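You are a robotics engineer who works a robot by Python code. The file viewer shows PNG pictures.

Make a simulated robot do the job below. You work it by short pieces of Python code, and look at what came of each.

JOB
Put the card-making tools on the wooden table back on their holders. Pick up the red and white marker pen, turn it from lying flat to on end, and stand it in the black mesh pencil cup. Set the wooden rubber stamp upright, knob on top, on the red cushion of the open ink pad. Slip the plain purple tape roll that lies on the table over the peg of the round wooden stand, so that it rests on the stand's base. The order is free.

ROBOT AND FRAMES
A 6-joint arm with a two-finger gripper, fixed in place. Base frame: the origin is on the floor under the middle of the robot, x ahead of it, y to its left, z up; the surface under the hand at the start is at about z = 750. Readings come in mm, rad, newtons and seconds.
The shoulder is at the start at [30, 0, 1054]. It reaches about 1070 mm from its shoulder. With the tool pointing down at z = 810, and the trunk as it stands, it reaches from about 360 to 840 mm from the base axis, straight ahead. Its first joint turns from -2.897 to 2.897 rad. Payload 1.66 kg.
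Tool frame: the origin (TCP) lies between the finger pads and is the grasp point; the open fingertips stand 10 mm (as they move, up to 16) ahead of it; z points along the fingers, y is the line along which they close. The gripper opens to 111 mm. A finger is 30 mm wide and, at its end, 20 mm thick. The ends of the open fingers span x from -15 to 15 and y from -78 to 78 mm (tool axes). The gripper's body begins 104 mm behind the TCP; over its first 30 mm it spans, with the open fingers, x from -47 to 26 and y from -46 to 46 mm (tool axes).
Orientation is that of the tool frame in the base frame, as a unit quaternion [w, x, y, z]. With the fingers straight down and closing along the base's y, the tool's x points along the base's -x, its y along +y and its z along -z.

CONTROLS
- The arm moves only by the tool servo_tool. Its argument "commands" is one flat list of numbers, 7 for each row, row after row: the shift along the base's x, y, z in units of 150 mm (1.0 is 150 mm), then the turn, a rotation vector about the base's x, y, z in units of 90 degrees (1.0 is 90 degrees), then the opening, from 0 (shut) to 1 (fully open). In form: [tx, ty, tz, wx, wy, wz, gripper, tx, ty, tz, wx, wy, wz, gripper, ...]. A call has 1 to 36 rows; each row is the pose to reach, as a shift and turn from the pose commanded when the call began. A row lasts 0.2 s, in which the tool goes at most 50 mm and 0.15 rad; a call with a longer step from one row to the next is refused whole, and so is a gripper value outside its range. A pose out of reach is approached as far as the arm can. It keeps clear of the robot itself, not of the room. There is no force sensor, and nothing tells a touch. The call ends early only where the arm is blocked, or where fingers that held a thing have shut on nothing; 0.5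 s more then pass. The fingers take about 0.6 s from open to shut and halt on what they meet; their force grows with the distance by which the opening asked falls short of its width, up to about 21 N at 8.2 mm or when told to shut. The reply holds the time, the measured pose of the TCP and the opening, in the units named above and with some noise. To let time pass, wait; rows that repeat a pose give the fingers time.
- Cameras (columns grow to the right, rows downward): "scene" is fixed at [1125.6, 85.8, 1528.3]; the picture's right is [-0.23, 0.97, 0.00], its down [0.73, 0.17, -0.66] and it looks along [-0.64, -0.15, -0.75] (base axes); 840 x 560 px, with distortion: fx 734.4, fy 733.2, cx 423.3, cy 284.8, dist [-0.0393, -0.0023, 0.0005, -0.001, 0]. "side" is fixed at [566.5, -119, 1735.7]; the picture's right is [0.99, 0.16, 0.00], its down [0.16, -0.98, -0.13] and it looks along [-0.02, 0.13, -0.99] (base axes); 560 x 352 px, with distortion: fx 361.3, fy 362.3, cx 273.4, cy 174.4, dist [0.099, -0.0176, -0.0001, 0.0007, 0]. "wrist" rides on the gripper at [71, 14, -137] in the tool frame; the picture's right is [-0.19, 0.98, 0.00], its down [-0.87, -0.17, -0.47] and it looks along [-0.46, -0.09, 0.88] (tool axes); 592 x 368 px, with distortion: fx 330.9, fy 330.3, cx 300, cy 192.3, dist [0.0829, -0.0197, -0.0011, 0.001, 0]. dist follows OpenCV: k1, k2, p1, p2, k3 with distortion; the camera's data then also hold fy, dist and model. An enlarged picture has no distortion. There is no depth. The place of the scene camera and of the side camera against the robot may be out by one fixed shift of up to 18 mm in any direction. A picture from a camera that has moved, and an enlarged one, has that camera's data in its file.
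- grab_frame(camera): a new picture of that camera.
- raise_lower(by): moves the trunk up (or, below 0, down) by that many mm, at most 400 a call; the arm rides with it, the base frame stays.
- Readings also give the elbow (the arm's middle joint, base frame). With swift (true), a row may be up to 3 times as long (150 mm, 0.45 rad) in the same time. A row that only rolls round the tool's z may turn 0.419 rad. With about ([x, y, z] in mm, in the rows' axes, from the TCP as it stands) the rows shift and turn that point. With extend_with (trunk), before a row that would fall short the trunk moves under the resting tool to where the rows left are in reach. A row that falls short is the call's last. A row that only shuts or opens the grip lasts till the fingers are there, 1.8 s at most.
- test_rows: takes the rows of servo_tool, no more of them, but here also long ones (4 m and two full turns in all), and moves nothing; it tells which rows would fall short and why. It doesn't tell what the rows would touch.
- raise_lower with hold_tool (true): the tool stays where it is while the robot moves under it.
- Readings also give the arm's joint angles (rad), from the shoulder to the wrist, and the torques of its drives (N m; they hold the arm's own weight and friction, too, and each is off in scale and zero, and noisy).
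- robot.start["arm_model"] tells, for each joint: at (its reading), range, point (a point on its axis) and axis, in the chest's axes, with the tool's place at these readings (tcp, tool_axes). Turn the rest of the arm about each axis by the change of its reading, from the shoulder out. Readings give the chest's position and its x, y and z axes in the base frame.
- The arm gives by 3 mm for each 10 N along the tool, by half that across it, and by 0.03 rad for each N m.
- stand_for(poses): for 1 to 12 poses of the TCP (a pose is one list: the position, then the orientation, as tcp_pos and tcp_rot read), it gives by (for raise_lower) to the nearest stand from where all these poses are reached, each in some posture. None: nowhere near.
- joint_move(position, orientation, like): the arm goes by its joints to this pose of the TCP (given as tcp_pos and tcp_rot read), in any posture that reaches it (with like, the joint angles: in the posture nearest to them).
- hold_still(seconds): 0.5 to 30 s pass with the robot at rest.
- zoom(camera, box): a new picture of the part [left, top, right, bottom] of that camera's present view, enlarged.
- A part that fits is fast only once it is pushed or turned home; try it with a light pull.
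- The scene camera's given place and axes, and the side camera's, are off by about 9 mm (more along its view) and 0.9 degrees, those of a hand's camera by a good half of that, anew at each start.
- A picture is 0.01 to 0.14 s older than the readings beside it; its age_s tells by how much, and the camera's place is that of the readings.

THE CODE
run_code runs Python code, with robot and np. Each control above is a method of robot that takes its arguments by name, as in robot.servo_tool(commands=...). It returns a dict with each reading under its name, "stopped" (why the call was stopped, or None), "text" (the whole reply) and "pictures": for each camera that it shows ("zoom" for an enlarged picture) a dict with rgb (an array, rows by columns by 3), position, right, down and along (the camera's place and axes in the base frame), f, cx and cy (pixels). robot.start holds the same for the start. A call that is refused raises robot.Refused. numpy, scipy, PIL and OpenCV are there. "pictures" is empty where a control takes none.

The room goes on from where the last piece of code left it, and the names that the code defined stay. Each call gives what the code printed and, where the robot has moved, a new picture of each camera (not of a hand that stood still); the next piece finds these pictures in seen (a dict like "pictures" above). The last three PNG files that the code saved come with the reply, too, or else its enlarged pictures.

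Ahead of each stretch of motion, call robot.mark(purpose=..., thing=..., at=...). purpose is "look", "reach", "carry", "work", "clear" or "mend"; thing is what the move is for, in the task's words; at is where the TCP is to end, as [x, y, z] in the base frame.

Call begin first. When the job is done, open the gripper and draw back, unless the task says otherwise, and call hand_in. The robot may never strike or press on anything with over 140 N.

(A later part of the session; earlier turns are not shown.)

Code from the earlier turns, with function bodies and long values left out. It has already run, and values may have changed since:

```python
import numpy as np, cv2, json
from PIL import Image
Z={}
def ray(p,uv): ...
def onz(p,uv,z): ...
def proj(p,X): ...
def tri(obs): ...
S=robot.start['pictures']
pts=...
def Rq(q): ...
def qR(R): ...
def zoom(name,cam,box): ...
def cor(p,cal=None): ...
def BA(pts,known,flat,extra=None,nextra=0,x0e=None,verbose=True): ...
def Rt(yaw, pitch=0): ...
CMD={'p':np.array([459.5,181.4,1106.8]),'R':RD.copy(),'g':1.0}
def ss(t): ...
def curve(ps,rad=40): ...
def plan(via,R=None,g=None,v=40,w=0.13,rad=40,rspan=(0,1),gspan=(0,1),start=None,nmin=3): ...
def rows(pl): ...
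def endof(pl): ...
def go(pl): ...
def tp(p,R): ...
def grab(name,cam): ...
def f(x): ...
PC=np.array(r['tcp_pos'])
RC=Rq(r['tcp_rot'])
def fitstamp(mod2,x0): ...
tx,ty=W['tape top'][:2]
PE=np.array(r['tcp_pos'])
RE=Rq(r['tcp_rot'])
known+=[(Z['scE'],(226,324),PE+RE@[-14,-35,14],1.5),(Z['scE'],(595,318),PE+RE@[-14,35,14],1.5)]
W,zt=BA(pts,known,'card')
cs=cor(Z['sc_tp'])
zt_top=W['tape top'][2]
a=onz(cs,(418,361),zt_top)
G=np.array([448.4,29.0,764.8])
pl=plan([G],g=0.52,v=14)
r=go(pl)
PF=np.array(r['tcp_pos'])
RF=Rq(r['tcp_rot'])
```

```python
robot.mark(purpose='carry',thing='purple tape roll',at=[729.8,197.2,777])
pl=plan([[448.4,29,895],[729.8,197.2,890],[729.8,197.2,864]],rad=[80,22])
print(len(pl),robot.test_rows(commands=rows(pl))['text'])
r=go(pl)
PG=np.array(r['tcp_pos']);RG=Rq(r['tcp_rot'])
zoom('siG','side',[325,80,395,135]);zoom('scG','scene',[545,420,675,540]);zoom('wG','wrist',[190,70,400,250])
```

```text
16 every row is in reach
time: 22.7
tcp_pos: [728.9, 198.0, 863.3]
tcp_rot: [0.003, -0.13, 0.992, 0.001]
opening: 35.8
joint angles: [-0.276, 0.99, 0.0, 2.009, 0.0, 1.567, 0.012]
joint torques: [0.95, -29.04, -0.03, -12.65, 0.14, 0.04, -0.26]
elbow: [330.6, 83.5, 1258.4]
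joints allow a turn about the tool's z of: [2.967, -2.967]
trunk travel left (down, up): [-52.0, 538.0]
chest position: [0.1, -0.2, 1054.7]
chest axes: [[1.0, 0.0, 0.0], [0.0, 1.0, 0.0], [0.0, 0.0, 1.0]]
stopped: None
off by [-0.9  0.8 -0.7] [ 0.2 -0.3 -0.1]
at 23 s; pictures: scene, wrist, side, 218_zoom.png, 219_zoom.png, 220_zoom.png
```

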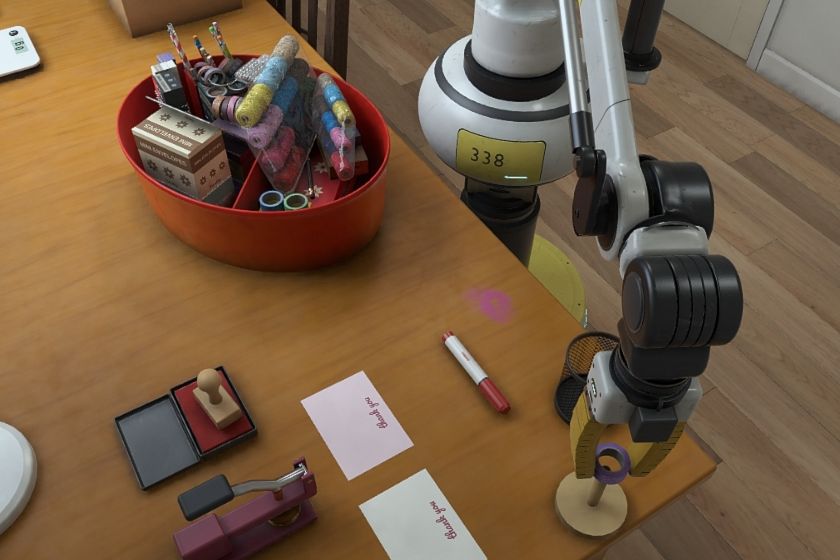

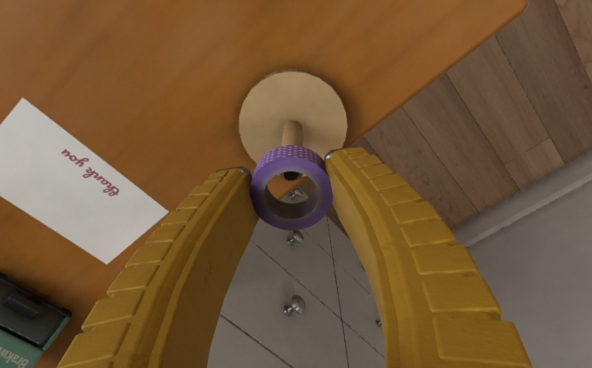

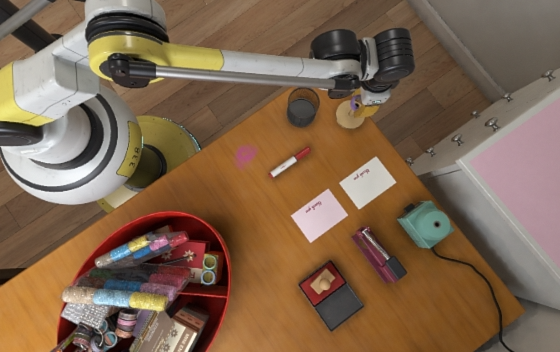

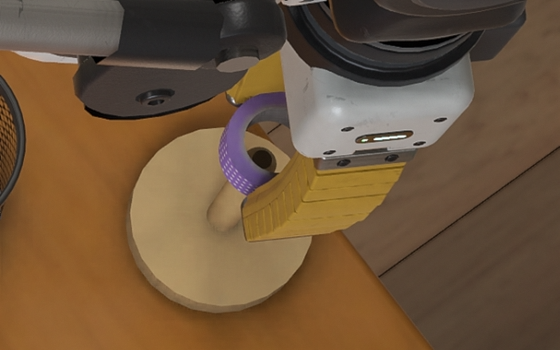

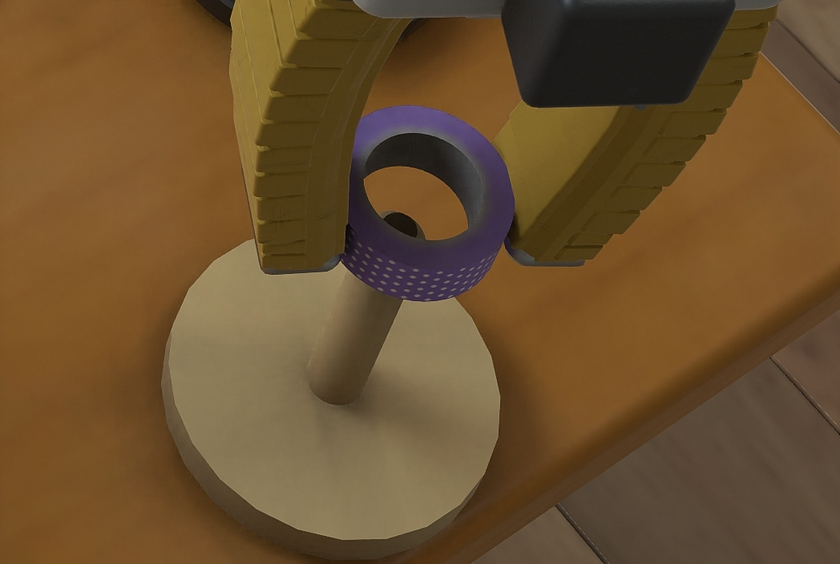

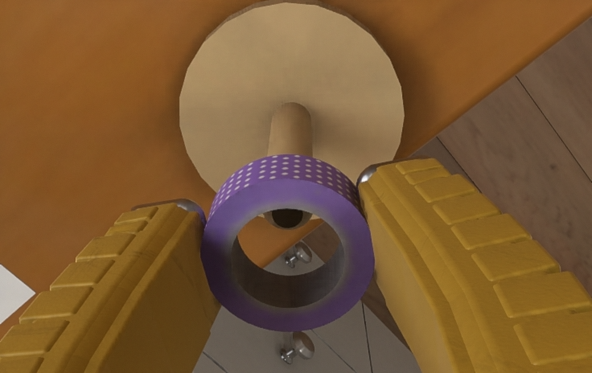

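```python
pg=tri([(cor(Z['siG']),(263,158)),(cor(Z['scG']),(402,226)),(cor(Z['wG']),(287,216))])
tc=tri([(cor(Z['scG']),(422.5,186.5)),(cor(Z['wG']),(287.5,258.5))])
print(pg,tc,pg[0]-tc[0])
print(tri([(cor(Z['scG']),(402,226)),(cor(Z['wG']),(287,216))]))
def circ(c,rad,n=60): 
    a=np.linspace(0,2*np.pi,n);return np.array(c)+np.c_[rad*np.cos(a),rad*np.sin(a),0*a]
def over(k,curves,fn):
    im=Z[k]['rgb'].copy()
    for cv_,col in curves:
        for u in proj(cor(Z[k]),cv_): cv2.circle(im,(int(round(u[0])),int(round(u[1]))),1,col,-1)
    Image.fromarray(im).save(fn)
cur=[(circ(tc[0],13),(0,255,0)),(circ(tc[0],20),(0,255,0)),(circ(tc[0]-[0,0,15],13),(255,255,0)),(circ(tc[0]-[0,0,15],20),(255,255,0)),(circ([pg[0][0],pg[0][1],759],7),(255,0,0))]
over('scG',cur,'o1.png');over('wG',cur,'o2.png')
```

```text
(array([730. , 196.8, 837.1]), [0.6, 1.0, 1.3]) (array([731.4, 197.1, 857.7]), [1.0, 1.0]) [ -1.4  -0.3 -20.6]
(array([730.3, 196.6, 837.1]), [1.1, 1.1])
at 23 s; pictures: o1.png, o2.png
```

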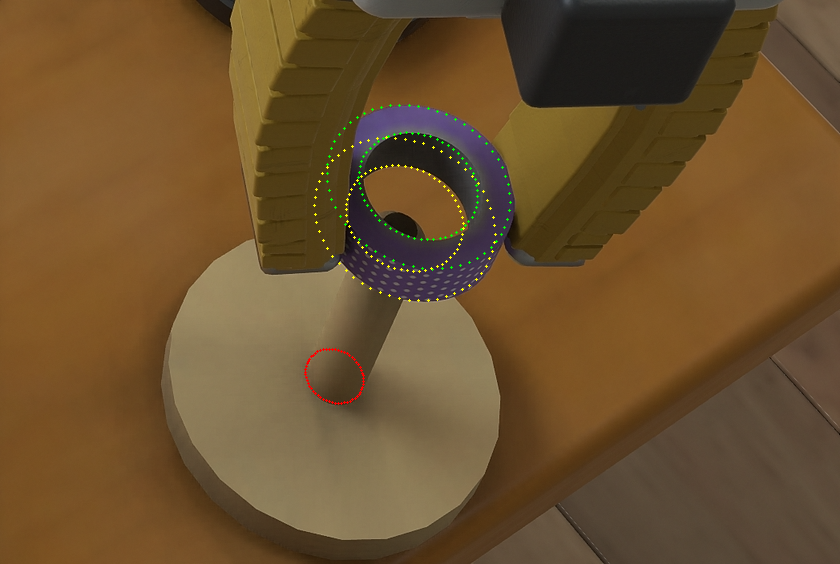

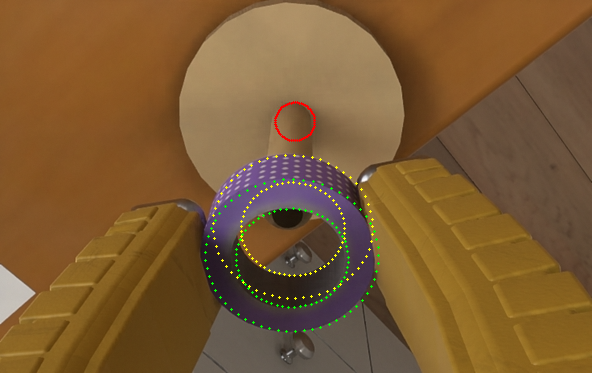

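```python
T=np.array([728.4,197.2,778.8])
robot.mark(purpose='carry',thing='purple tape roll',at=T.tolist())
r=go(plan([T],v=16))
zoom('scH','scene',[535,440,665,550]);zoom('wH','wrist',[170,90,420,300])
```

```text
time: 24.6
tcp_pos: [728.3, 199.0, 778.3]
tcp_rot: [0.003, -0.13, 0.992, 0.001]
opening: 35.8
joint angles: [-0.276, 1.114, 0.0, 2.155, 0.0, 1.567, 0.012]
joint torques: [0.73, -28.99, -0.09, -11.82, 0.07, 0.02, -0.23]
elbow: [352.0, 90.2, 1217.9]
joints allow a turn about the tool's z of: [2.967, -2.967]
trunk travel left (down, up): [-52.0, 538.0]
chest position: [0.2, -0.2, 1054.7]
chest axes: [[1.0, 0.0, -0.0001], [0.0, 1.0, 0.0], [0.0001, 0.0, 1.0]]
stopped: None
off by [-0.1  1.8 -0.5] [ 0.2 -0.3 -0.1]
at 25 s; pictures: scene, wrist, side, 223_zoom.png, 224_zoom.png
```

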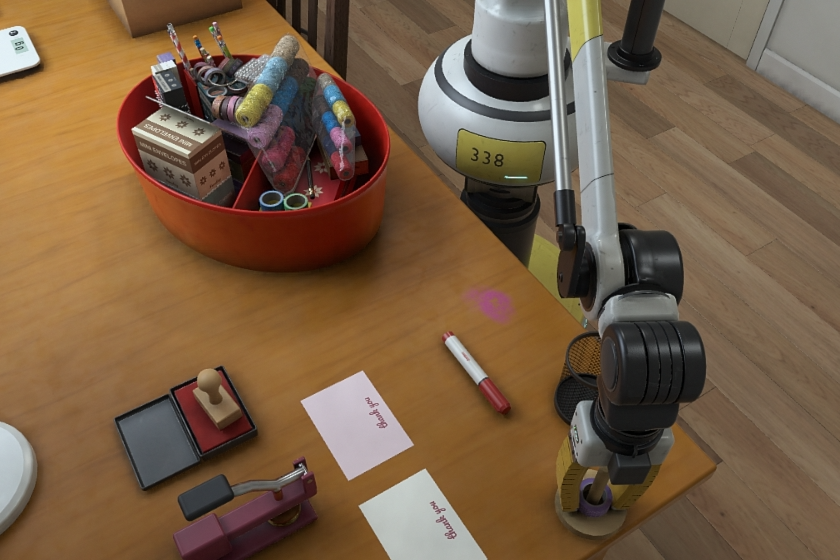

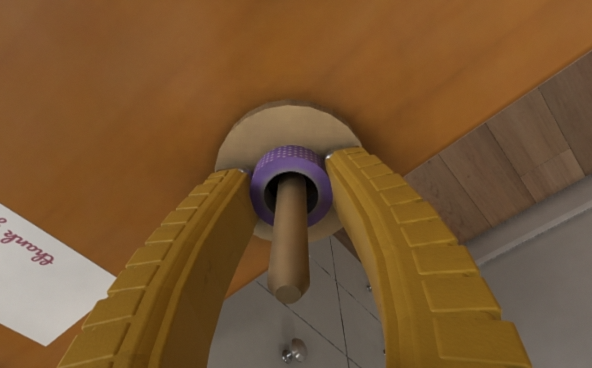

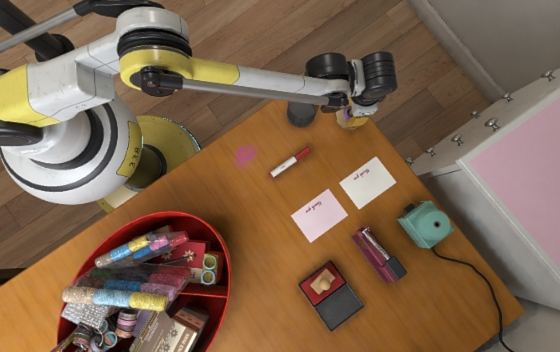

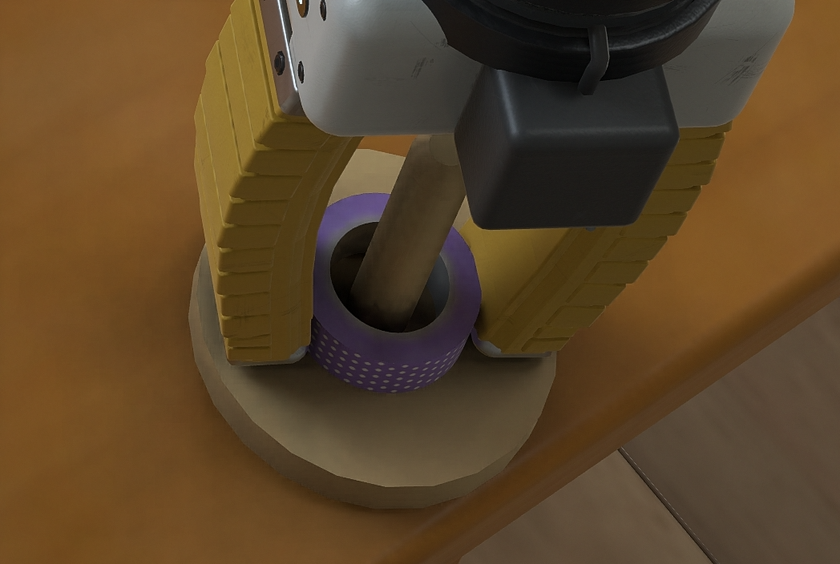

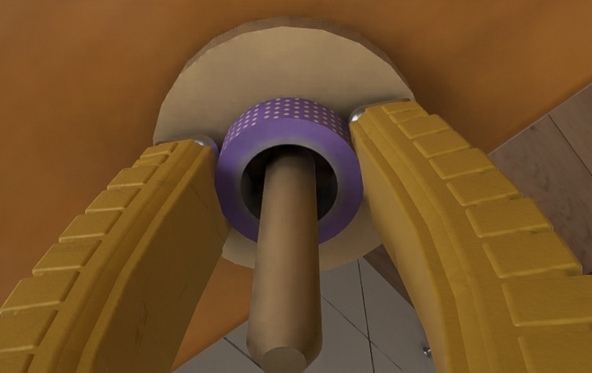

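```python
def ontool(k,uv,P,R,x=-15):
    o,d=ray(cor(Z[k]),uv);o=R.T@(o-P);d=R.T@d;return (o+d*(x-o[0])/d[0])[1:]
print('open67',[ontool('scE',u,PE,RE) for u in[(143,322),(150,327),(215,329),(232,312),(238,265),(250,170),(588,306),(605,323),(676,316)]])
print('open36 F',[ontool('scF',u,PF,RF) for u in[(222,448),(290,445),(305,425),(296,350),(283,250),(491,422),(510,442),(575,440)]])
print('open36 G',[ontool('scG',u,PG,RG) for u in[(264,274),(328,271),(345,250),(349,190),(506,240),(528,265),(583,265)]])
print('open7',[ontool('scC2',u,PC,RC) for u in[(262,385),(332,345),(342,322),(290,240),(170,172),(387,294),(408,308),(486,284)]])
print('wrist36',[ontool('wG',u,PG,RG,15) for u in[(135,207),(183,199),(200,211),(358,183),(372,165),(415,158)]])
print('wrist7',[ontool('wC2',u,PC,RC,15) for u in[(205,147),(255,142),(268,156),(308,148),(322,130),(372,117)]])
zoom('sc_mk','scene',[425,322,530,422]);zoom('si_mk','side',[262,140,322,184])
```

```text
open67 [array([-54.2,  12.3]), array([-52.8,  13.8]), array([-40. ,  14.7]), array([-37. ,   9.9]), array([-36.5,  -3.7]), array([-35.6, -30.3]), array([32.5, 10.2]), array([36.4, 15.3]), array([50.2, 13.6])]
open36 F [array([-35.5,  15.7]), array([-21.9,  15.2]), array([-19.3,   9.1]), array([-22.4, -13.5]), array([-26.7, -42.6]), array([18. ,  9.4]), array([22.3, 15.7]), array([35.4, 15.5])]
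open36 G [array([-35.6,  20.2]), array([-21.4,  19.6]), array([-19.5,   9.9]), array([-23.7, -17.3]), array([15.7,  7.4]), array([23.3, 19.5]), array([35.8, 20.2])]
open7 [array([-22.8,  12. ]), array([-9.6, 10.1]), array([-6.7,  5.2]), array([ -9.8, -22.4]), array([-23.4, -52.6]), array([1.9, 3.3]), array([4.4, 9.7]), array([18.3, 13.2])]
wrist36 [array([-35.3,  11.5]), array([-23.8,  11.3]), array([-18.6,   2.6]), array([16.3,  3.1]), array([20.1, 12. ]), array([29.8, 11.7])]
wrist7 [array([-21.5,  14. ]), array([-9.2, 11.7]), array([-5.6,  2.5]), array([3.3, 3.1]), array([ 6.5, 11.9]), array([18.3, 14.5])]
at 25 s; pictures: 226_zoom.png, 227_zoom.png
```

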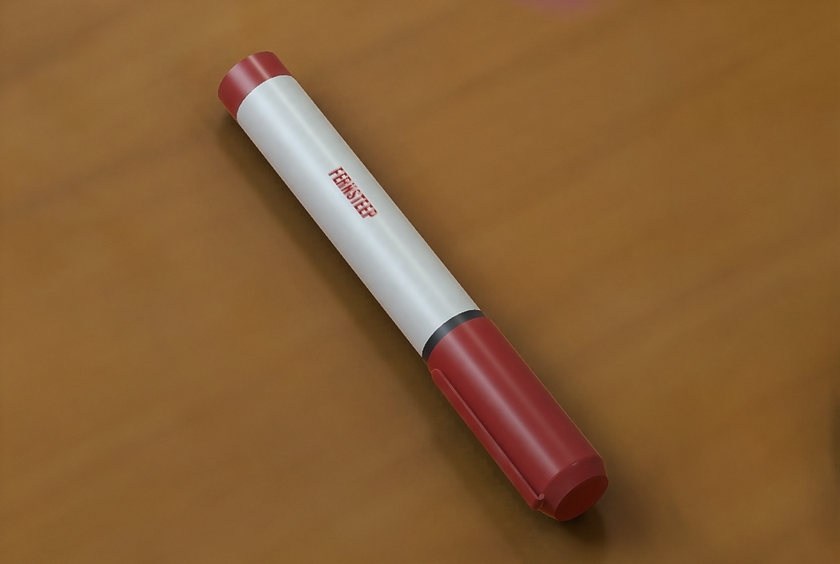

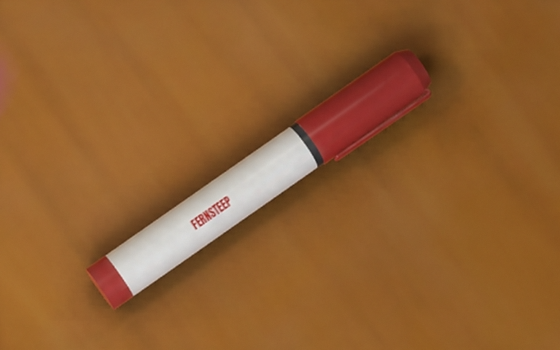

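```python
a=onz(cor(Z['sc_mk']),(247,79),756);b=onz(cor(Z['sc_mk']),(581,498),756.7)
a2=onz(cor(Z['si_mk']),(100,289),756);b2=onz(cor(Z['si_mk']),(419,66),756.7)
print(a,b,a2,b2)
tail=(a+a2)/2;cap=(b+b2)/2;dm=(cap-tail)/np.linalg.norm(cap-tail);ym=np.degrees(np.arctan2(dm[1],dm[0]))
GM=tail+dm*115;print(np.linalg.norm(cap-tail),ym,GM)
robot.mark(purpose='clear',thing='purple tape roll',at=[728.4,197.2,870])
r=go([(CMD['p'],CMD['R'],0.5)])
robot.mark(purpose='reach',thing='red and white marker pen',at=[GM[0],GM[1],763.5])
pl=plan([[729,197.2,885],[GM[0],GM[1],880],[GM[0],GM[1],792]],Rt(ym),g=0.42,rad=[35,40],rspan=(0.2,0.85),gspan=(0.3,0.7),v=36)
print(len(pl),robot.test_rows(commands=rows(pl))['text'])
r=go(pl)
PI=np.array(r['tcp_pos']);RI=Rq(r['tcp_rot'])
zoom('scI2','scene',[535,440,665,550]);zoom('scI','scene',[425,322,560,425]);zoom('wI','wrist',[150,0,430,230])
```

```text
[536.5 -10.6 756. ] [633.2  84.2 756.7] [535.1 -10.7 756. ] [631.7  83.9 756.7]
135.26680245942896 44.40801152408663 [617.9  69.8 756.6]
time: 25.4
tcp_pos: [728.3, 199.0, 778.5]
tcp_rot: [0.003, -0.13, 0.992, 0.001]
opening: 56.0
joint angles: [-0.276, 1.114, 0.0, 2.155, 0.0, 1.567, 0.012]
joint torques: [0.83, -29.48, 0.16, -11.6, 0.06, -0.05, -0.2]
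elbow: [352.0, 90.2, 1217.9]
joints allow a turn about the tool's z of: [2.967, -2.967]
trunk travel left (down, up): [-52.0, 538.0]
chest position: [0.1, -0.2, 1054.7]
chest axes: [[1.0, 0.0, 0.0], [0.0, 1.0, 0.0], [0.0, 0.0, 1.0]]
stopped: None
off by [-0.1  1.8 -0.3] [ 0.2 -0.3 -0.1]
14 every row is in reach
time: 28.5
tcp_pos: [617.7, 71.3, 791.4]
tcp_rot: [0.0, -0.379, 0.925, 0.0]
opening: 47.6
joint angles: [-0.119, 0.82, 0.0, 2.459, 0.002, 1.569, -0.66]
joint torques: [0.64, -24.47, -0.04, -9.46, 0.01, 0.05, -0.17]
elbow: [302.0, 32.4, 1308.3]
joints allow a turn about the tool's z of: [3.665, -2.269]
trunk travel left (down, up): [-52.0, 538.0]
chest position: [0.3, -0.2, 1054.7]
chest axes: [[1.0, 0.0, -0.0002], [0.0, 1.0, 0.0], [0.0002, 0.0, 1.0]]
stopped: None
off by [-0.2  1.5 -0.6] [0.  0.  0.2]
at 29 s; pictures: scene, wrist, side, 231_zoom.png, 232_zoom.png, 233_zoom.png
```

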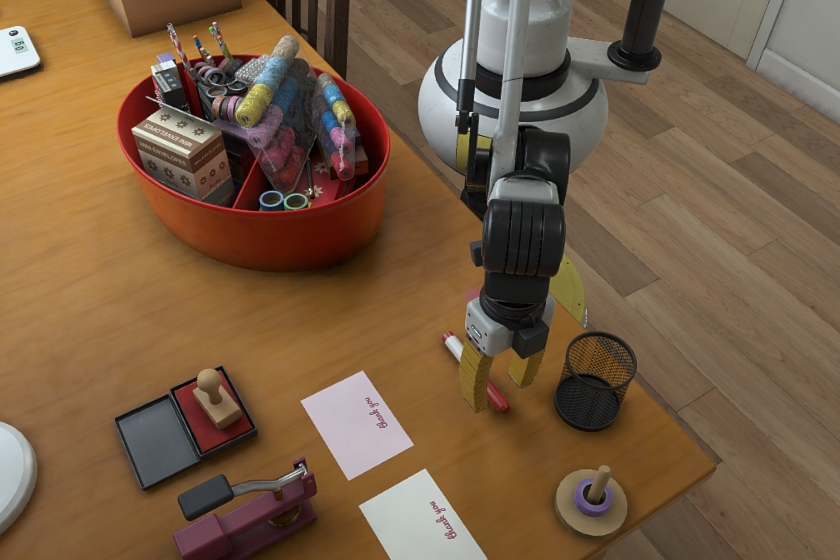

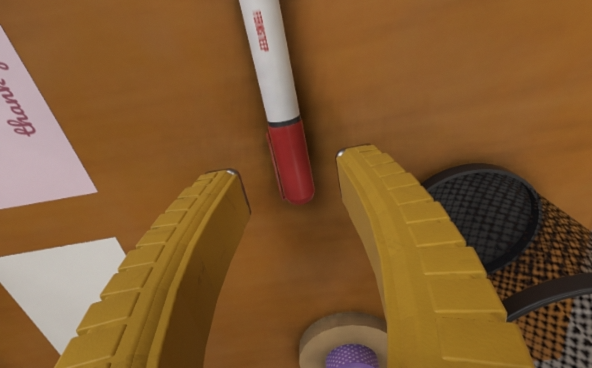

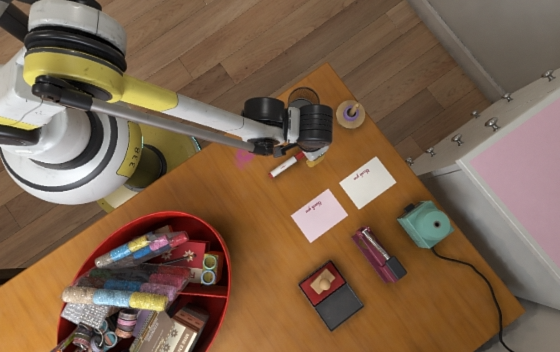

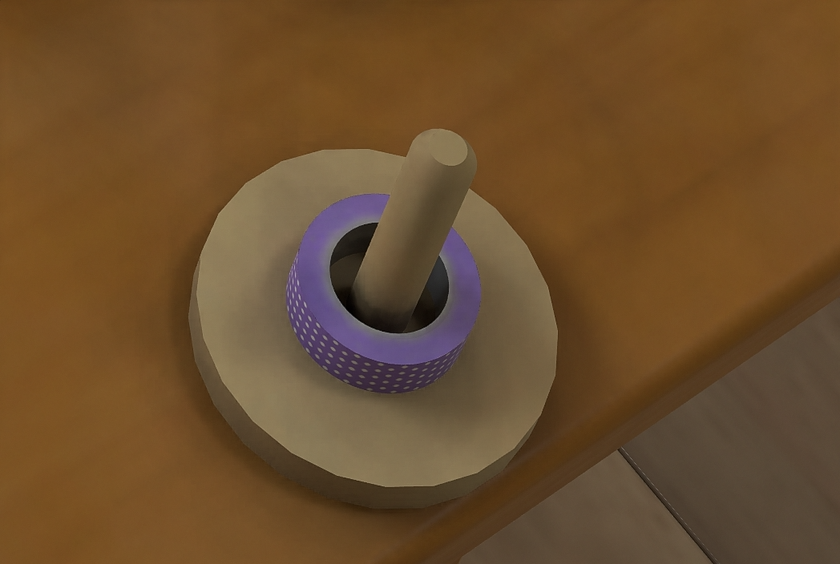

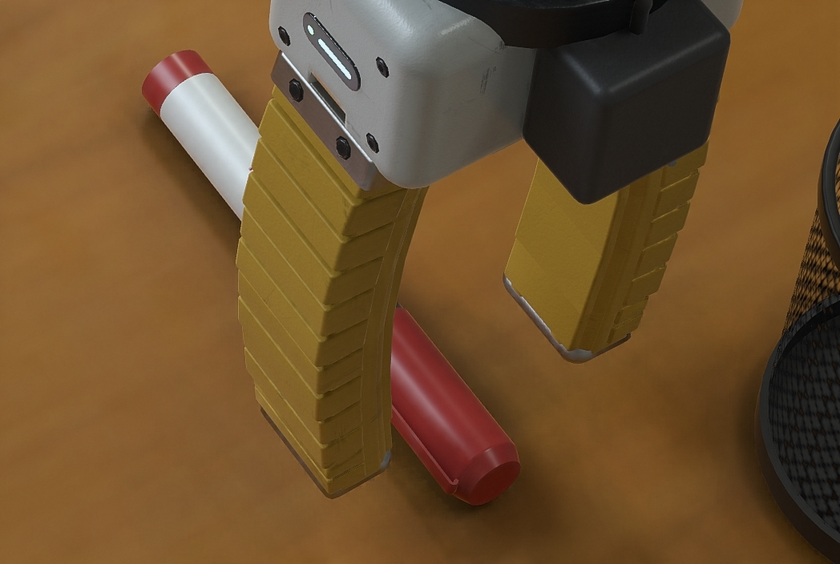

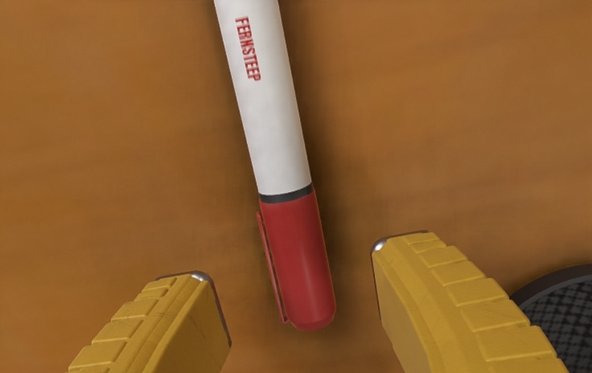

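```python
cw=cor(Z['wI'])
for uv in[(246.5,0),(287,195),(308,300)]:
    X=onz(cw,uv,756.5);print(X,RI.T@(X-PI))
print('tips',[ontool('wI',u,PI,RI,15) for u in[(160,275),(198,271),(213,281),(372,251),(383,237),(428,230)]])
print('text',tri([(cw,(248,49)),(cor(Z['sc_mk']),(352.5,193))]))
G=np.array([GM[0]+0.5,GM[1]-0.7,763.8])
cup=np.array([593.2,182.4])
def place_pose(h,p,ztail,tail_off=-6,lm=np.array([115,0,7.])):
    R=Rt(h,p);hd=np.array([np.cos(np.radians(h)),np.sin(np.radians(h)),0])
    return np.r_[cup,ztail]+hd*tail_off-R@lm,R
for h in(75,80,85,90):
    Pp,Rp=place_pose(h,80,754)
    p1=plan([G],v=50)
    p2=plan([[G[0],G[1],900],[Pp[0],Pp[1]-30,1010],Pp+[0,0,118]],Rp,rad=[70,40],rspan=(0.12,0.9),start=endof(p1))
    p3=plan([Pp],v=40,start=endof(p2))
    p4=plan([Pp-Rp[:,2]*60+[0,0,20]],v=40,start=endof(p3))
    print(h,Pp,len(p1),len(p2),len(p3),len(p4),robot.test_rows(commands=rows((p1+p2[::2]+p2[-1:]+p3+p4)))['text'])
```

```text
[560.4  13.3 756.5] [81.5 -1.2 34.9]
[599.5  51.3 756.5] [27.  -1.4 34.9]
[626.8  77.6 756.5] [-10.9  -1.9  34.9]
tips [array([-42.7,  16.9]), array([-30.4,  14.7]), array([-24.3,   5.4]), array([21.2,  7. ]), array([25.3, 15.8]), array([38.3, 15.1])]
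text (array([569.6,  20.4, 764.6]), [0.3, 0.3])
75 [595.  189.2 868.5] 3 26 5 3 every row is in reach
80 [594.4 189.4 868.5] 3 27 5 3 every row is in reach
85 [593.8 189.4 868.5] 3 28 5 3 every row is in reach
90 [593.2 189.5 868.5] 3 28 5 3 every row is in reach
at 29 s; pictures: scene, wrist, side
```

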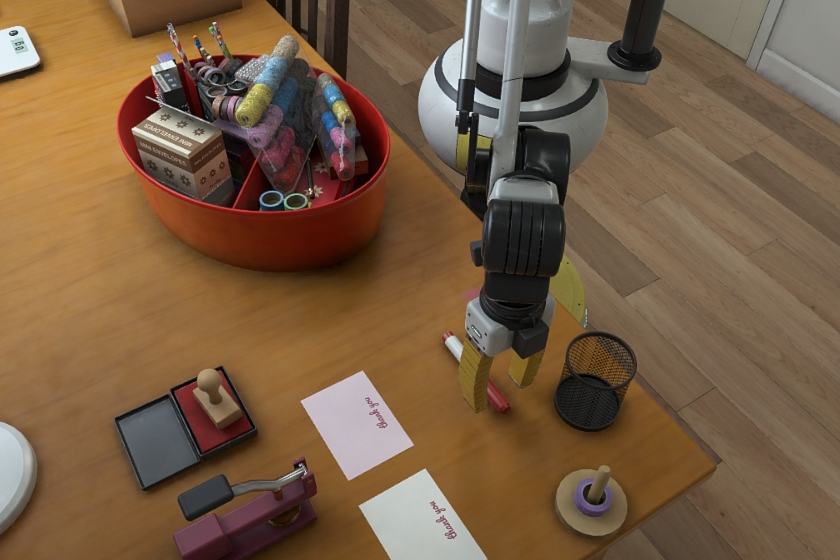

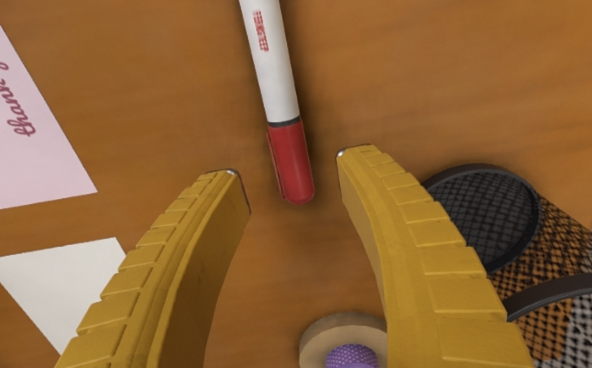

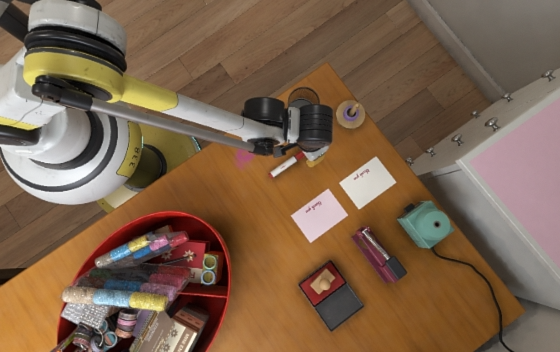

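```python
robot.mark(purpose='reach',thing='red and white marker pen',at=G.tolist())
pl=plan([G],g=0.36,v=12)
pl.append((G,CMD['R'],0.11))
r=go(pl)
PJ=np.array(r['tcp_pos']);RJ=Rq(r['tcp_rot'])
zoom('scJ','scene',[425,322,560,435]);zoom('wJ','wrist',[190,90,400,240])
print(robot.grab_frame(camera='wrist')['text'])
```

```text
time: 30.5
tcp_pos: [618.6, 69.5, 764.8]
tcp_rot: [0.0, -0.379, 0.925, 0.0]
opening: 16.4
joint angles: [-0.117, 0.878, 0.0, 2.512, 0.002, 1.569, -0.661]
joint torques: [0.73, -24.6, -0.1, -8.59, 0.05, -0.05, -0.25]
elbow: [315.5, 32.4, 1292.6]
joints allow a turn about the tool's z of: [3.665, -2.269]
trunk travel left (down, up): [-52.0, 538.0]
chest position: [0.1, -0.2, 1054.6]
chest axes: [[1.0, 0.0, 0.0], [0.0, 1.0, 0.0], [0.0, 0.0, 1.0]]
stopped: None
off by [0.2 0.4 1. ] [0.  0.  0.2]
taken
at 31 s; pictures: scene, wrist, side, 241_zoom.png, 242_zoom.png
```

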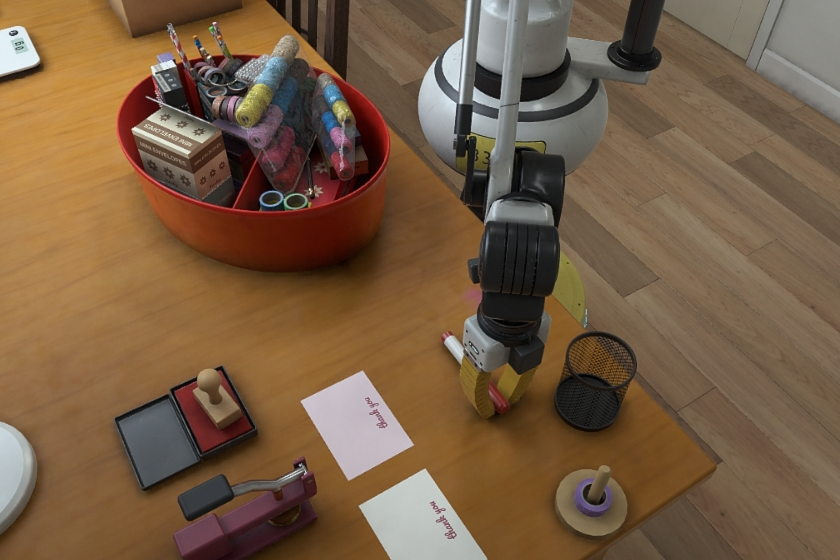

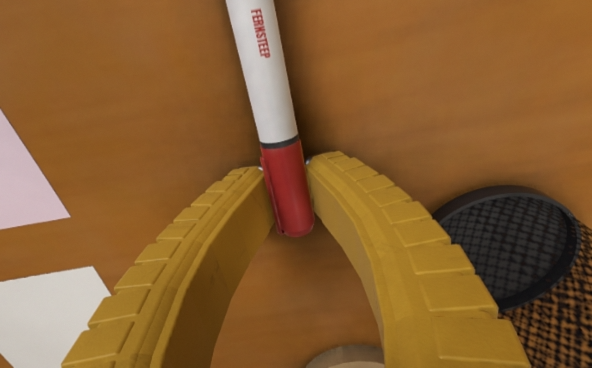

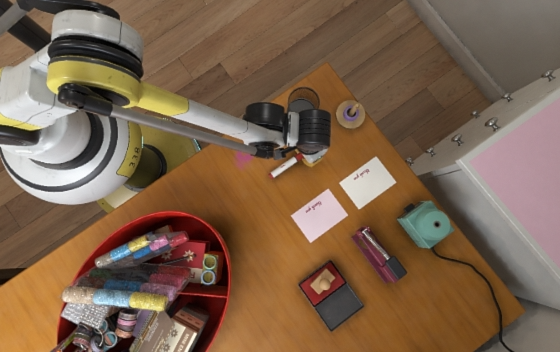

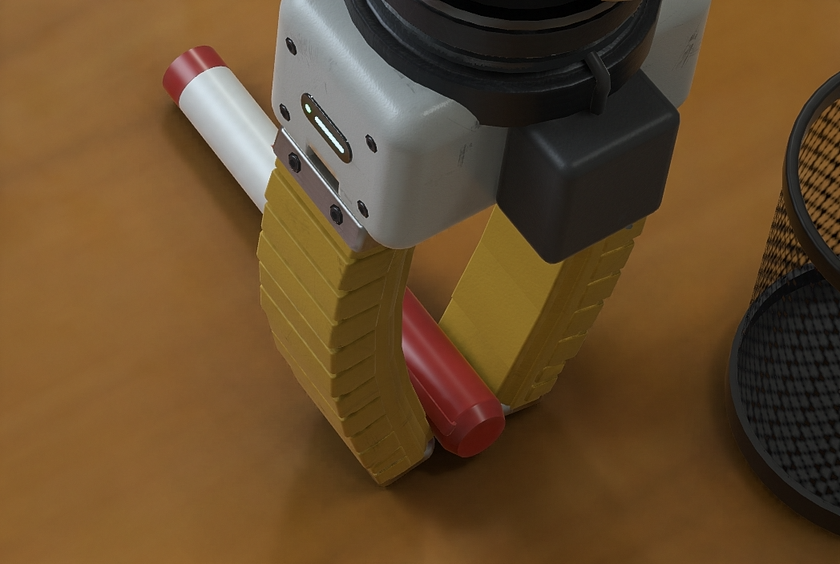

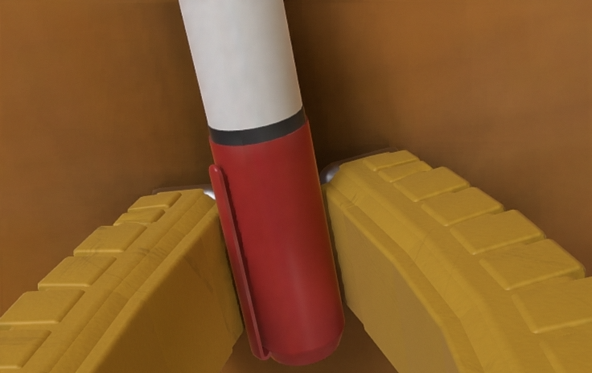

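```python
print('cap end',onz(cor(Z['scJ']),(481,438),757),'tail',onz(cor(Z['scJ']),(188,69),756))
def boxpts(x,y,z,n=5): return np.array([[a,b,c] for a in np.linspace(*x,n) for b in np.linspace(*y,n) for c in np.linspace(*z,n)])
parts={'marker':np.array([[a,b,c] for a in np.linspace(-20,115,20) for b in(-9,9) for c in(-2,16)]),
 'fing':np.r_[boxpts((-15,15),(-32,32),(-20,16)),boxpts((-15,15),(-46,46),(-104,-20))],'body':boxpts((-47,40),(-46,46),(-180,-104)),'cam':boxpts((45,100),(-15,45),(-165,-115)),'wrist':boxpts((-60,60),(-60,60),(-310,-180))}
def clear(pl):
    for p,R,g in pl:
        o={}
        for k,v in parts.items():
            X=p+v@R.T
            dc=np.hypot(np.maximum(np.linalg.norm(X[:,:2]-cup,axis=1)-43,0),np.maximum(X[:,2]-842,0)).min()
            o[k]=(int(dc),int(X[:,2].min()-747))
        print(p,p+R@[115,0,7],o)
Pp,Rp=place_pose(82,80,754)
p2=plan([[G[0],G[1],905],[Pp[0]+4,Pp[1]-20,1000],Pp+[0,0,112]],Rp,rad=[100,40],rspan=(0.08,0.92),w=0.148,v=45)
print(len(p2));clear(p2)
print(robot.test_rows(commands=rows(p2+plan([Pp],v=25,start=endof(p2))))['text'])
for uv,uv2 in[((186,236),(347,176))]:
    print('caddy item',tri([(cor(S['side']),uv),(cor(S['scene']),uv2)]))
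print([onz(cor(S['side']),u,870) for u in[(180,213),(205,222),(222,242),(231,272)]])
print('wrist centre',Pp-250*Rp[:,2])
```

```text
cap end [633.1  82.5 757. ] tail [536.5 -11.7 756. ]
22
[618.4  69.1 765.2] [536.3 -11.3 758.2] {'marker': (55, 2), 'fing': (27, 2), 'body': (29, 122), 'cam': (85, 133), 'wrist': (103, 198)}
[618.4  69.1 769.5] [536.3 -11.3 762.5] {'marker': (55, 6), 'fing': (27, 6), 'body': (33, 126), 'cam': (87, 137), 'wrist': (107, 202)}
[618.4  69.1 776.6] [536.3 -11.3 769.6] {'marker': (55, 13), 'fing': (27, 13), 'body': (40, 133), 'cam': (90, 144), 'wrist': (114, 209)}
[618.4  69.1 786.5] [536.3 -11.3 779.5] {'marker': (55, 23), 'fing': (27, 23), 'body': (49, 143), 'cam': (96, 154), 'wrist': (124, 219)}
[618.4  69.1 799.3] [537.8 -12.3 787.7] {'marker': (54, 31), 'fing': (28, 35), 'body': (65, 154), 'cam': (108, 163), 'wrist': (139, 228)}
[618.4  69.3 814.9] [540.3 -13.3 796.1] {'marker': (53, 39), 'fing': (29, 49), 'body': (84, 165), 'cam': (123, 171), 'wrist': (158, 238)}
[618.2  70.2 833.1] [544.1 -13.1 804. ] {'marker': (51, 47), 'fing': (35, 65), 'body': (107, 177), 'cam': (141, 178), 'wrist': (181, 247)}
[617.8  72.3 851.7] [549.1 -10.6 810.6] {'marker': (47, 54), 'fing': (32, 82), 'body': (130, 187), 'cam': (158, 182), 'wrist': (204, 252)}
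[617.1  75.6 870.1] [555.   -5.1 816.3] {'marker': (48, 60), 'fing': (37, 99), 'body': (150, 196), 'cam': (172, 184), 'wrist': (226, 255)}
[616.2  80.5 888.2] [561.6   3.9 821.5] {'marker': (57, 65), 'fing': (49, 116), 'body': (167, 202), 'cam': (184, 183), 'wrist': (242, 253)}
[614.8  87.  905.7] [568.6  16.7 827. ] {'marker': (65, 72), 'fing': (59, 133), 'body': (178, 206), 'cam': (191, 180), 'wrist': (255, 250)}
[613.1  95.5 922.3] [575.6  33.2 832.9] {'marker': (66, 78), 'fing': (69, 149), 'body': (183, 209), 'cam': (194, 176), 'wrist': (259, 244)}
[611.  105.9 937.7] [582.   53.  839.5] {'marker': (61, 86), 'fing': (79, 166), 'body': (181, 211), 'cam': (190, 172), 'wrist': (255, 236)}
[608.5 118.3 951.5] [587.5  75.5 846.6] {'marker': (49, 94), 'fing': (90, 181), 'body': (176, 213), 'cam': (179, 167), 'wrist': (246, 229)}
[605.8 131.7 964.3] [591.9  99.  854.7] {'marker': (32, 103), 'fing': (102, 195), 'body': (169, 214), 'cam': (163, 164), 'wrist': (234, 222)}
[603.1 144.9 976.6] [595.  121.2 864.1] {'marker': (21, 114), 'fing': (115, 209), 'body': (162, 218), 'cam': (147, 164), 'wrist': (221, 219)}
[600.6 157.6 985.3] [596.4 140.5 871.4] {'marker': (27, 122), 'fing': (124, 219), 'body': (155, 220), 'cam': (133, 164), 'wrist': (209, 217)}
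[598.2 169.5 988.9] [596.4 156.6 874.4] {'marker': (30, 125), 'fing': (129, 224), 'body': (148, 220), 'cam': (120, 163), 'wrist': (196, 214)}
[596.2 179.1 987.5] [594.4 166.2 873.1] {'marker': (29, 124), 'fing': (127, 222), 'body': (142, 219), 'cam': (112, 162), 'wrist': (188, 212)}
[595.  185.2 984.2] [593.2 172.2 869.7] {'marker': (26, 121), 'fing': (124, 219), 'body': (136, 215), 'cam': (105, 158), 'wrist': (182, 209)}
[594.4 188.4 981.4] [592.6 175.5 867. ] {'marker': (23, 118), 'fing': (121, 216), 'body': (132, 213), 'cam': (101, 155), 'wrist': (177, 206)}
[594.2 189.4 980.5] [592.4 176.5 866. ] {'marker': (22, 117), 'fing': (120, 215), 'body': (131, 212), 'cam': (100, 154), 'wrist': (176, 205)}
every row is in reach
caddy item (array([ 363.6, -195.8,  854.7]), [0.8, 0.8])
[array([ 342.8, -144.8,  870. ]), array([ 405.2, -156.3,  870. ]), array([ 453.6, -195.8,  870. ]), array([ 486.8, -259.5,  870. ])]
wrist centre [559.9 -54.4 911.9]
at 31 s; pictures: scene, wrist, side
```

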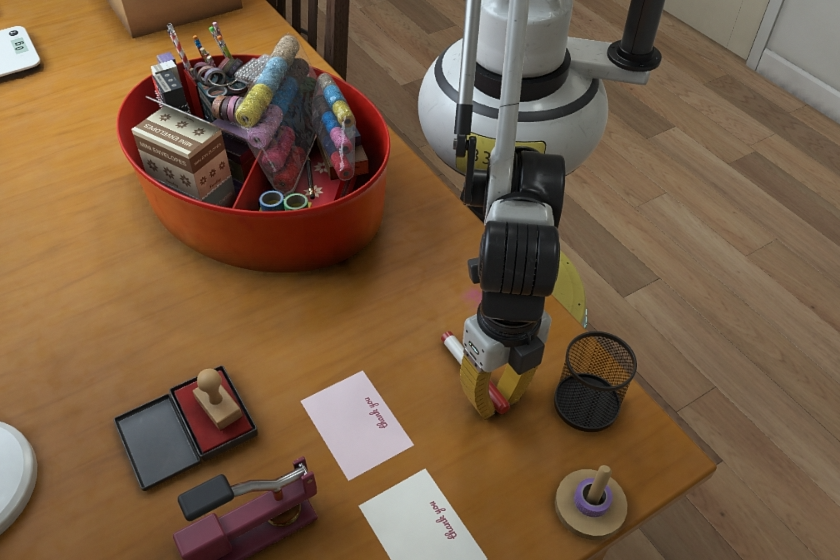

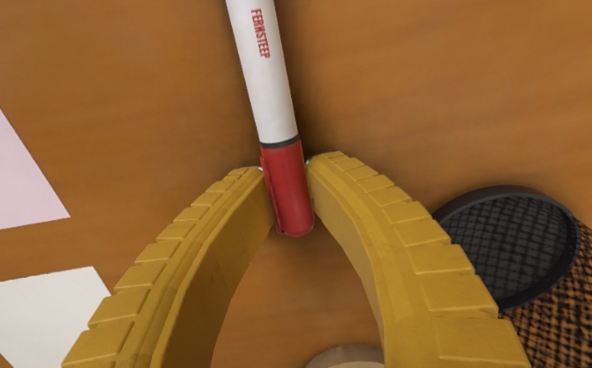

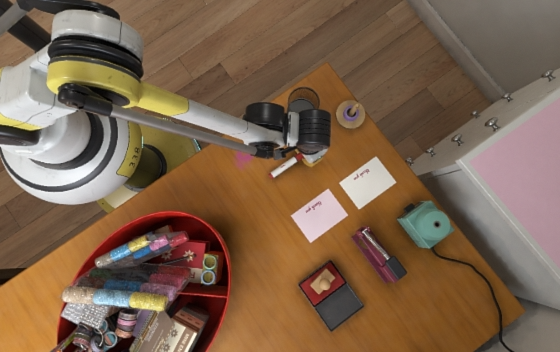

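```python
robot.mark(purpose='carry',thing='red and white marker pen',at=Pp.tolist())
r=go(p2)
PK=np.array(r['tcp_pos']);RK=Rq(r['tcp_rot'])
zoom('siK','side',[255,35,355,135]);zoom('scK','scene',[530,230,710,440])
```

```text
time: 35.2
tcp_pos: [592.5, 186.8, 979.4]
tcp_rot: [0.485, -0.503, 0.577, 0.422]
opening: 16.4
joint angles: [0.105, 0.768, 0.0, 2.62, 1.398, 1.536, -1.566]
joint torques: [0.74, -22.15, -0.25, -7.79, 2.19, -0.12, -0.22]
elbow: [289.9, -25.5, 1326.4]
joints allow a turn about the tool's z of: [4.538, -1.396]
trunk travel left (down, up): [-52.0, 538.0]
chest position: [0.2, -0.2, 1054.7]
chest axes: [[1.0, 0.0, -0.0001], [0.0, 1.0, 0.0], [0.0001, 0.0, 1.0]]
stopped: None
off by [-1.7 -2.6 -1.1] [ 0.  -0.1  0.1]
at 35 s; pictures: scene, wrist, side, 248_zoom.png, 249_zoom.png
```

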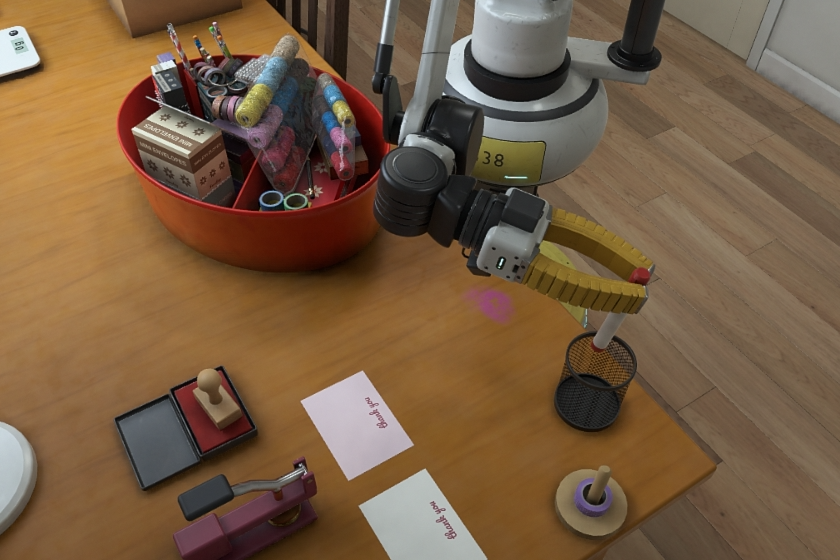

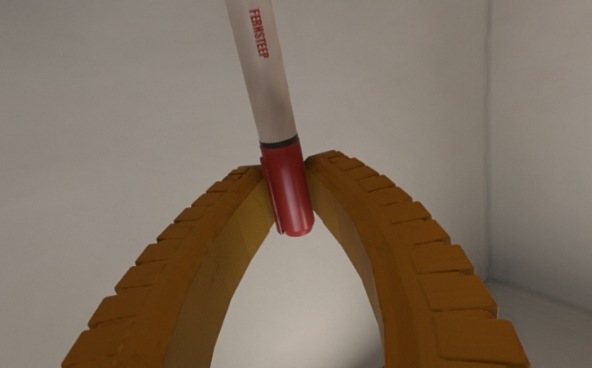

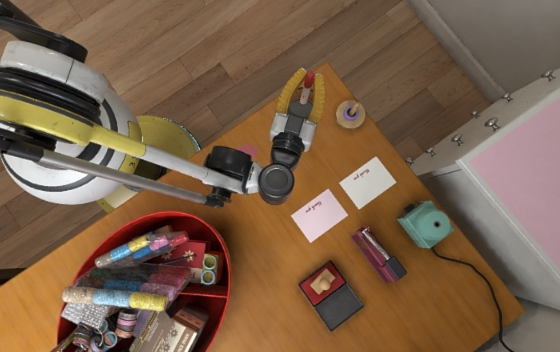

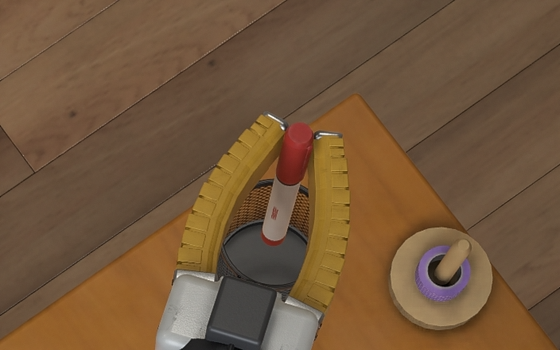

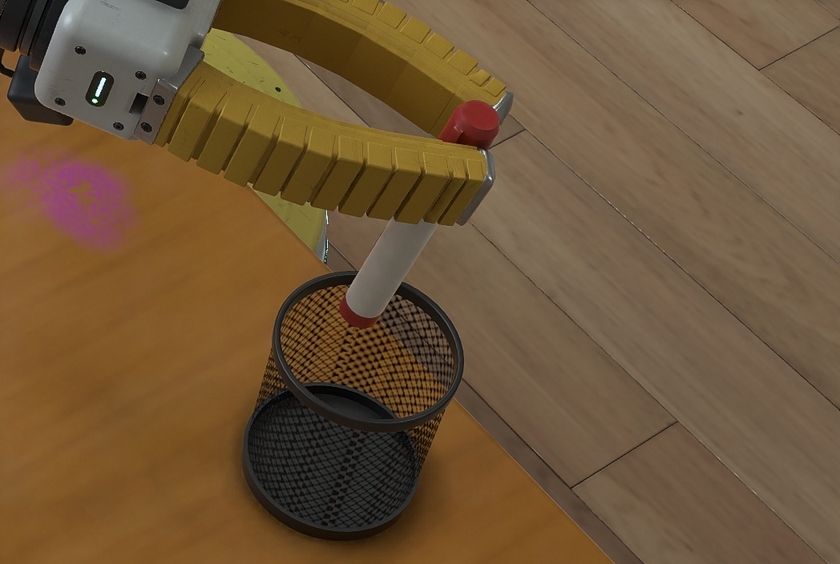

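```python
tl=tri([(cor(Z['scK']),(359,310)),(cor(Z['siK']),(273,236))]);cp=tri([(cor(Z['scK']),(480,116)),(cor(Z['siK']),(300,135))])
print(tl,cp,RK.T@(tl[0]-PK),RK.T@(cp[0]-PK))
print('cup',onz(cor(Z['scK']),(368,348),839.5))
lm=RK.T@(tl[0]-PK)
assert np.linalg.norm(lm-[115,0,7])<6
Pp,Rp=place_pose(82,80,753.5,tail_off=5,lm=np.array([115,0,7.5]))
robot.mark(purpose='carry',thing='red and white marker pen',at=Pp.tolist())
pl=plan([Pp+[0,0,50],Pp],v=20,rad=25)
clear(pl[-2:])
t=robot.test_rows(commands=rows(pl))['text'];print(len(pl),t)
assert 'every row' in t
r=go(pl)
PL=np.array(r['tcp_pos']);RL=Rq(r['tcp_rot'])
zoom('siL','side',[265,60,345,135]);zoom('scL','scene',[530,290,690,440])
```

```text
(array([591.2, 173.2, 862.3]), [0.8, 0.8]) (array([594.3, 193.5, 994.3]), [0.9, 0.9]) [117.7  -0.5   6.8] [-15.9  -0.8   4.2]
cup [592.6 182.3 839.5]
[595.6 199.8 871.4] [593.8 186.9 756.9] {'marker': (0, 8), 'fing': (11, 106), 'body': (49, 103), 'cam': (60, 45), 'wrist': (125, 96)}
[595.6 199.8 868.1] [593.8 186.9 753.6] {'marker': (0, 5), 'fing': (8, 103), 'body': (49, 99), 'cam': (60, 42), 'wrist': (125, 93)}
9 every row is in reach
time: 37.5
tcp_pos: [595.8, 200.4, 869.1]
tcp_rot: [0.486, -0.503, 0.577, 0.422]
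opening: 16.4
joint angles: [0.084, 1.052, 0.0, 2.824, 1.398, 1.517, -1.562]
joint torques: [0.5, -22.51, -0.06, -5.69, 0.97, -0.18, -0.22]
elbow: [353.4, -28.3, 1240.0]
joints allow a turn about the tool's z of: [4.538, -1.396]
trunk travel left (down, up): [-52.0, 538.0]
chest position: [-0.1, -0.2, 1054.7]
chest axes: [[1.0, 0.0, 0.0002], [0.0, 1.0, 0.0], [-0.0002, 0.0, 1.0]]
stopped: None
off by [0.2 0.6 1. ] [ 0.1 -0.1  0.1]
at 37 s; pictures: scene, wrist, side, 253_zoom.png, 254_zoom.png
```

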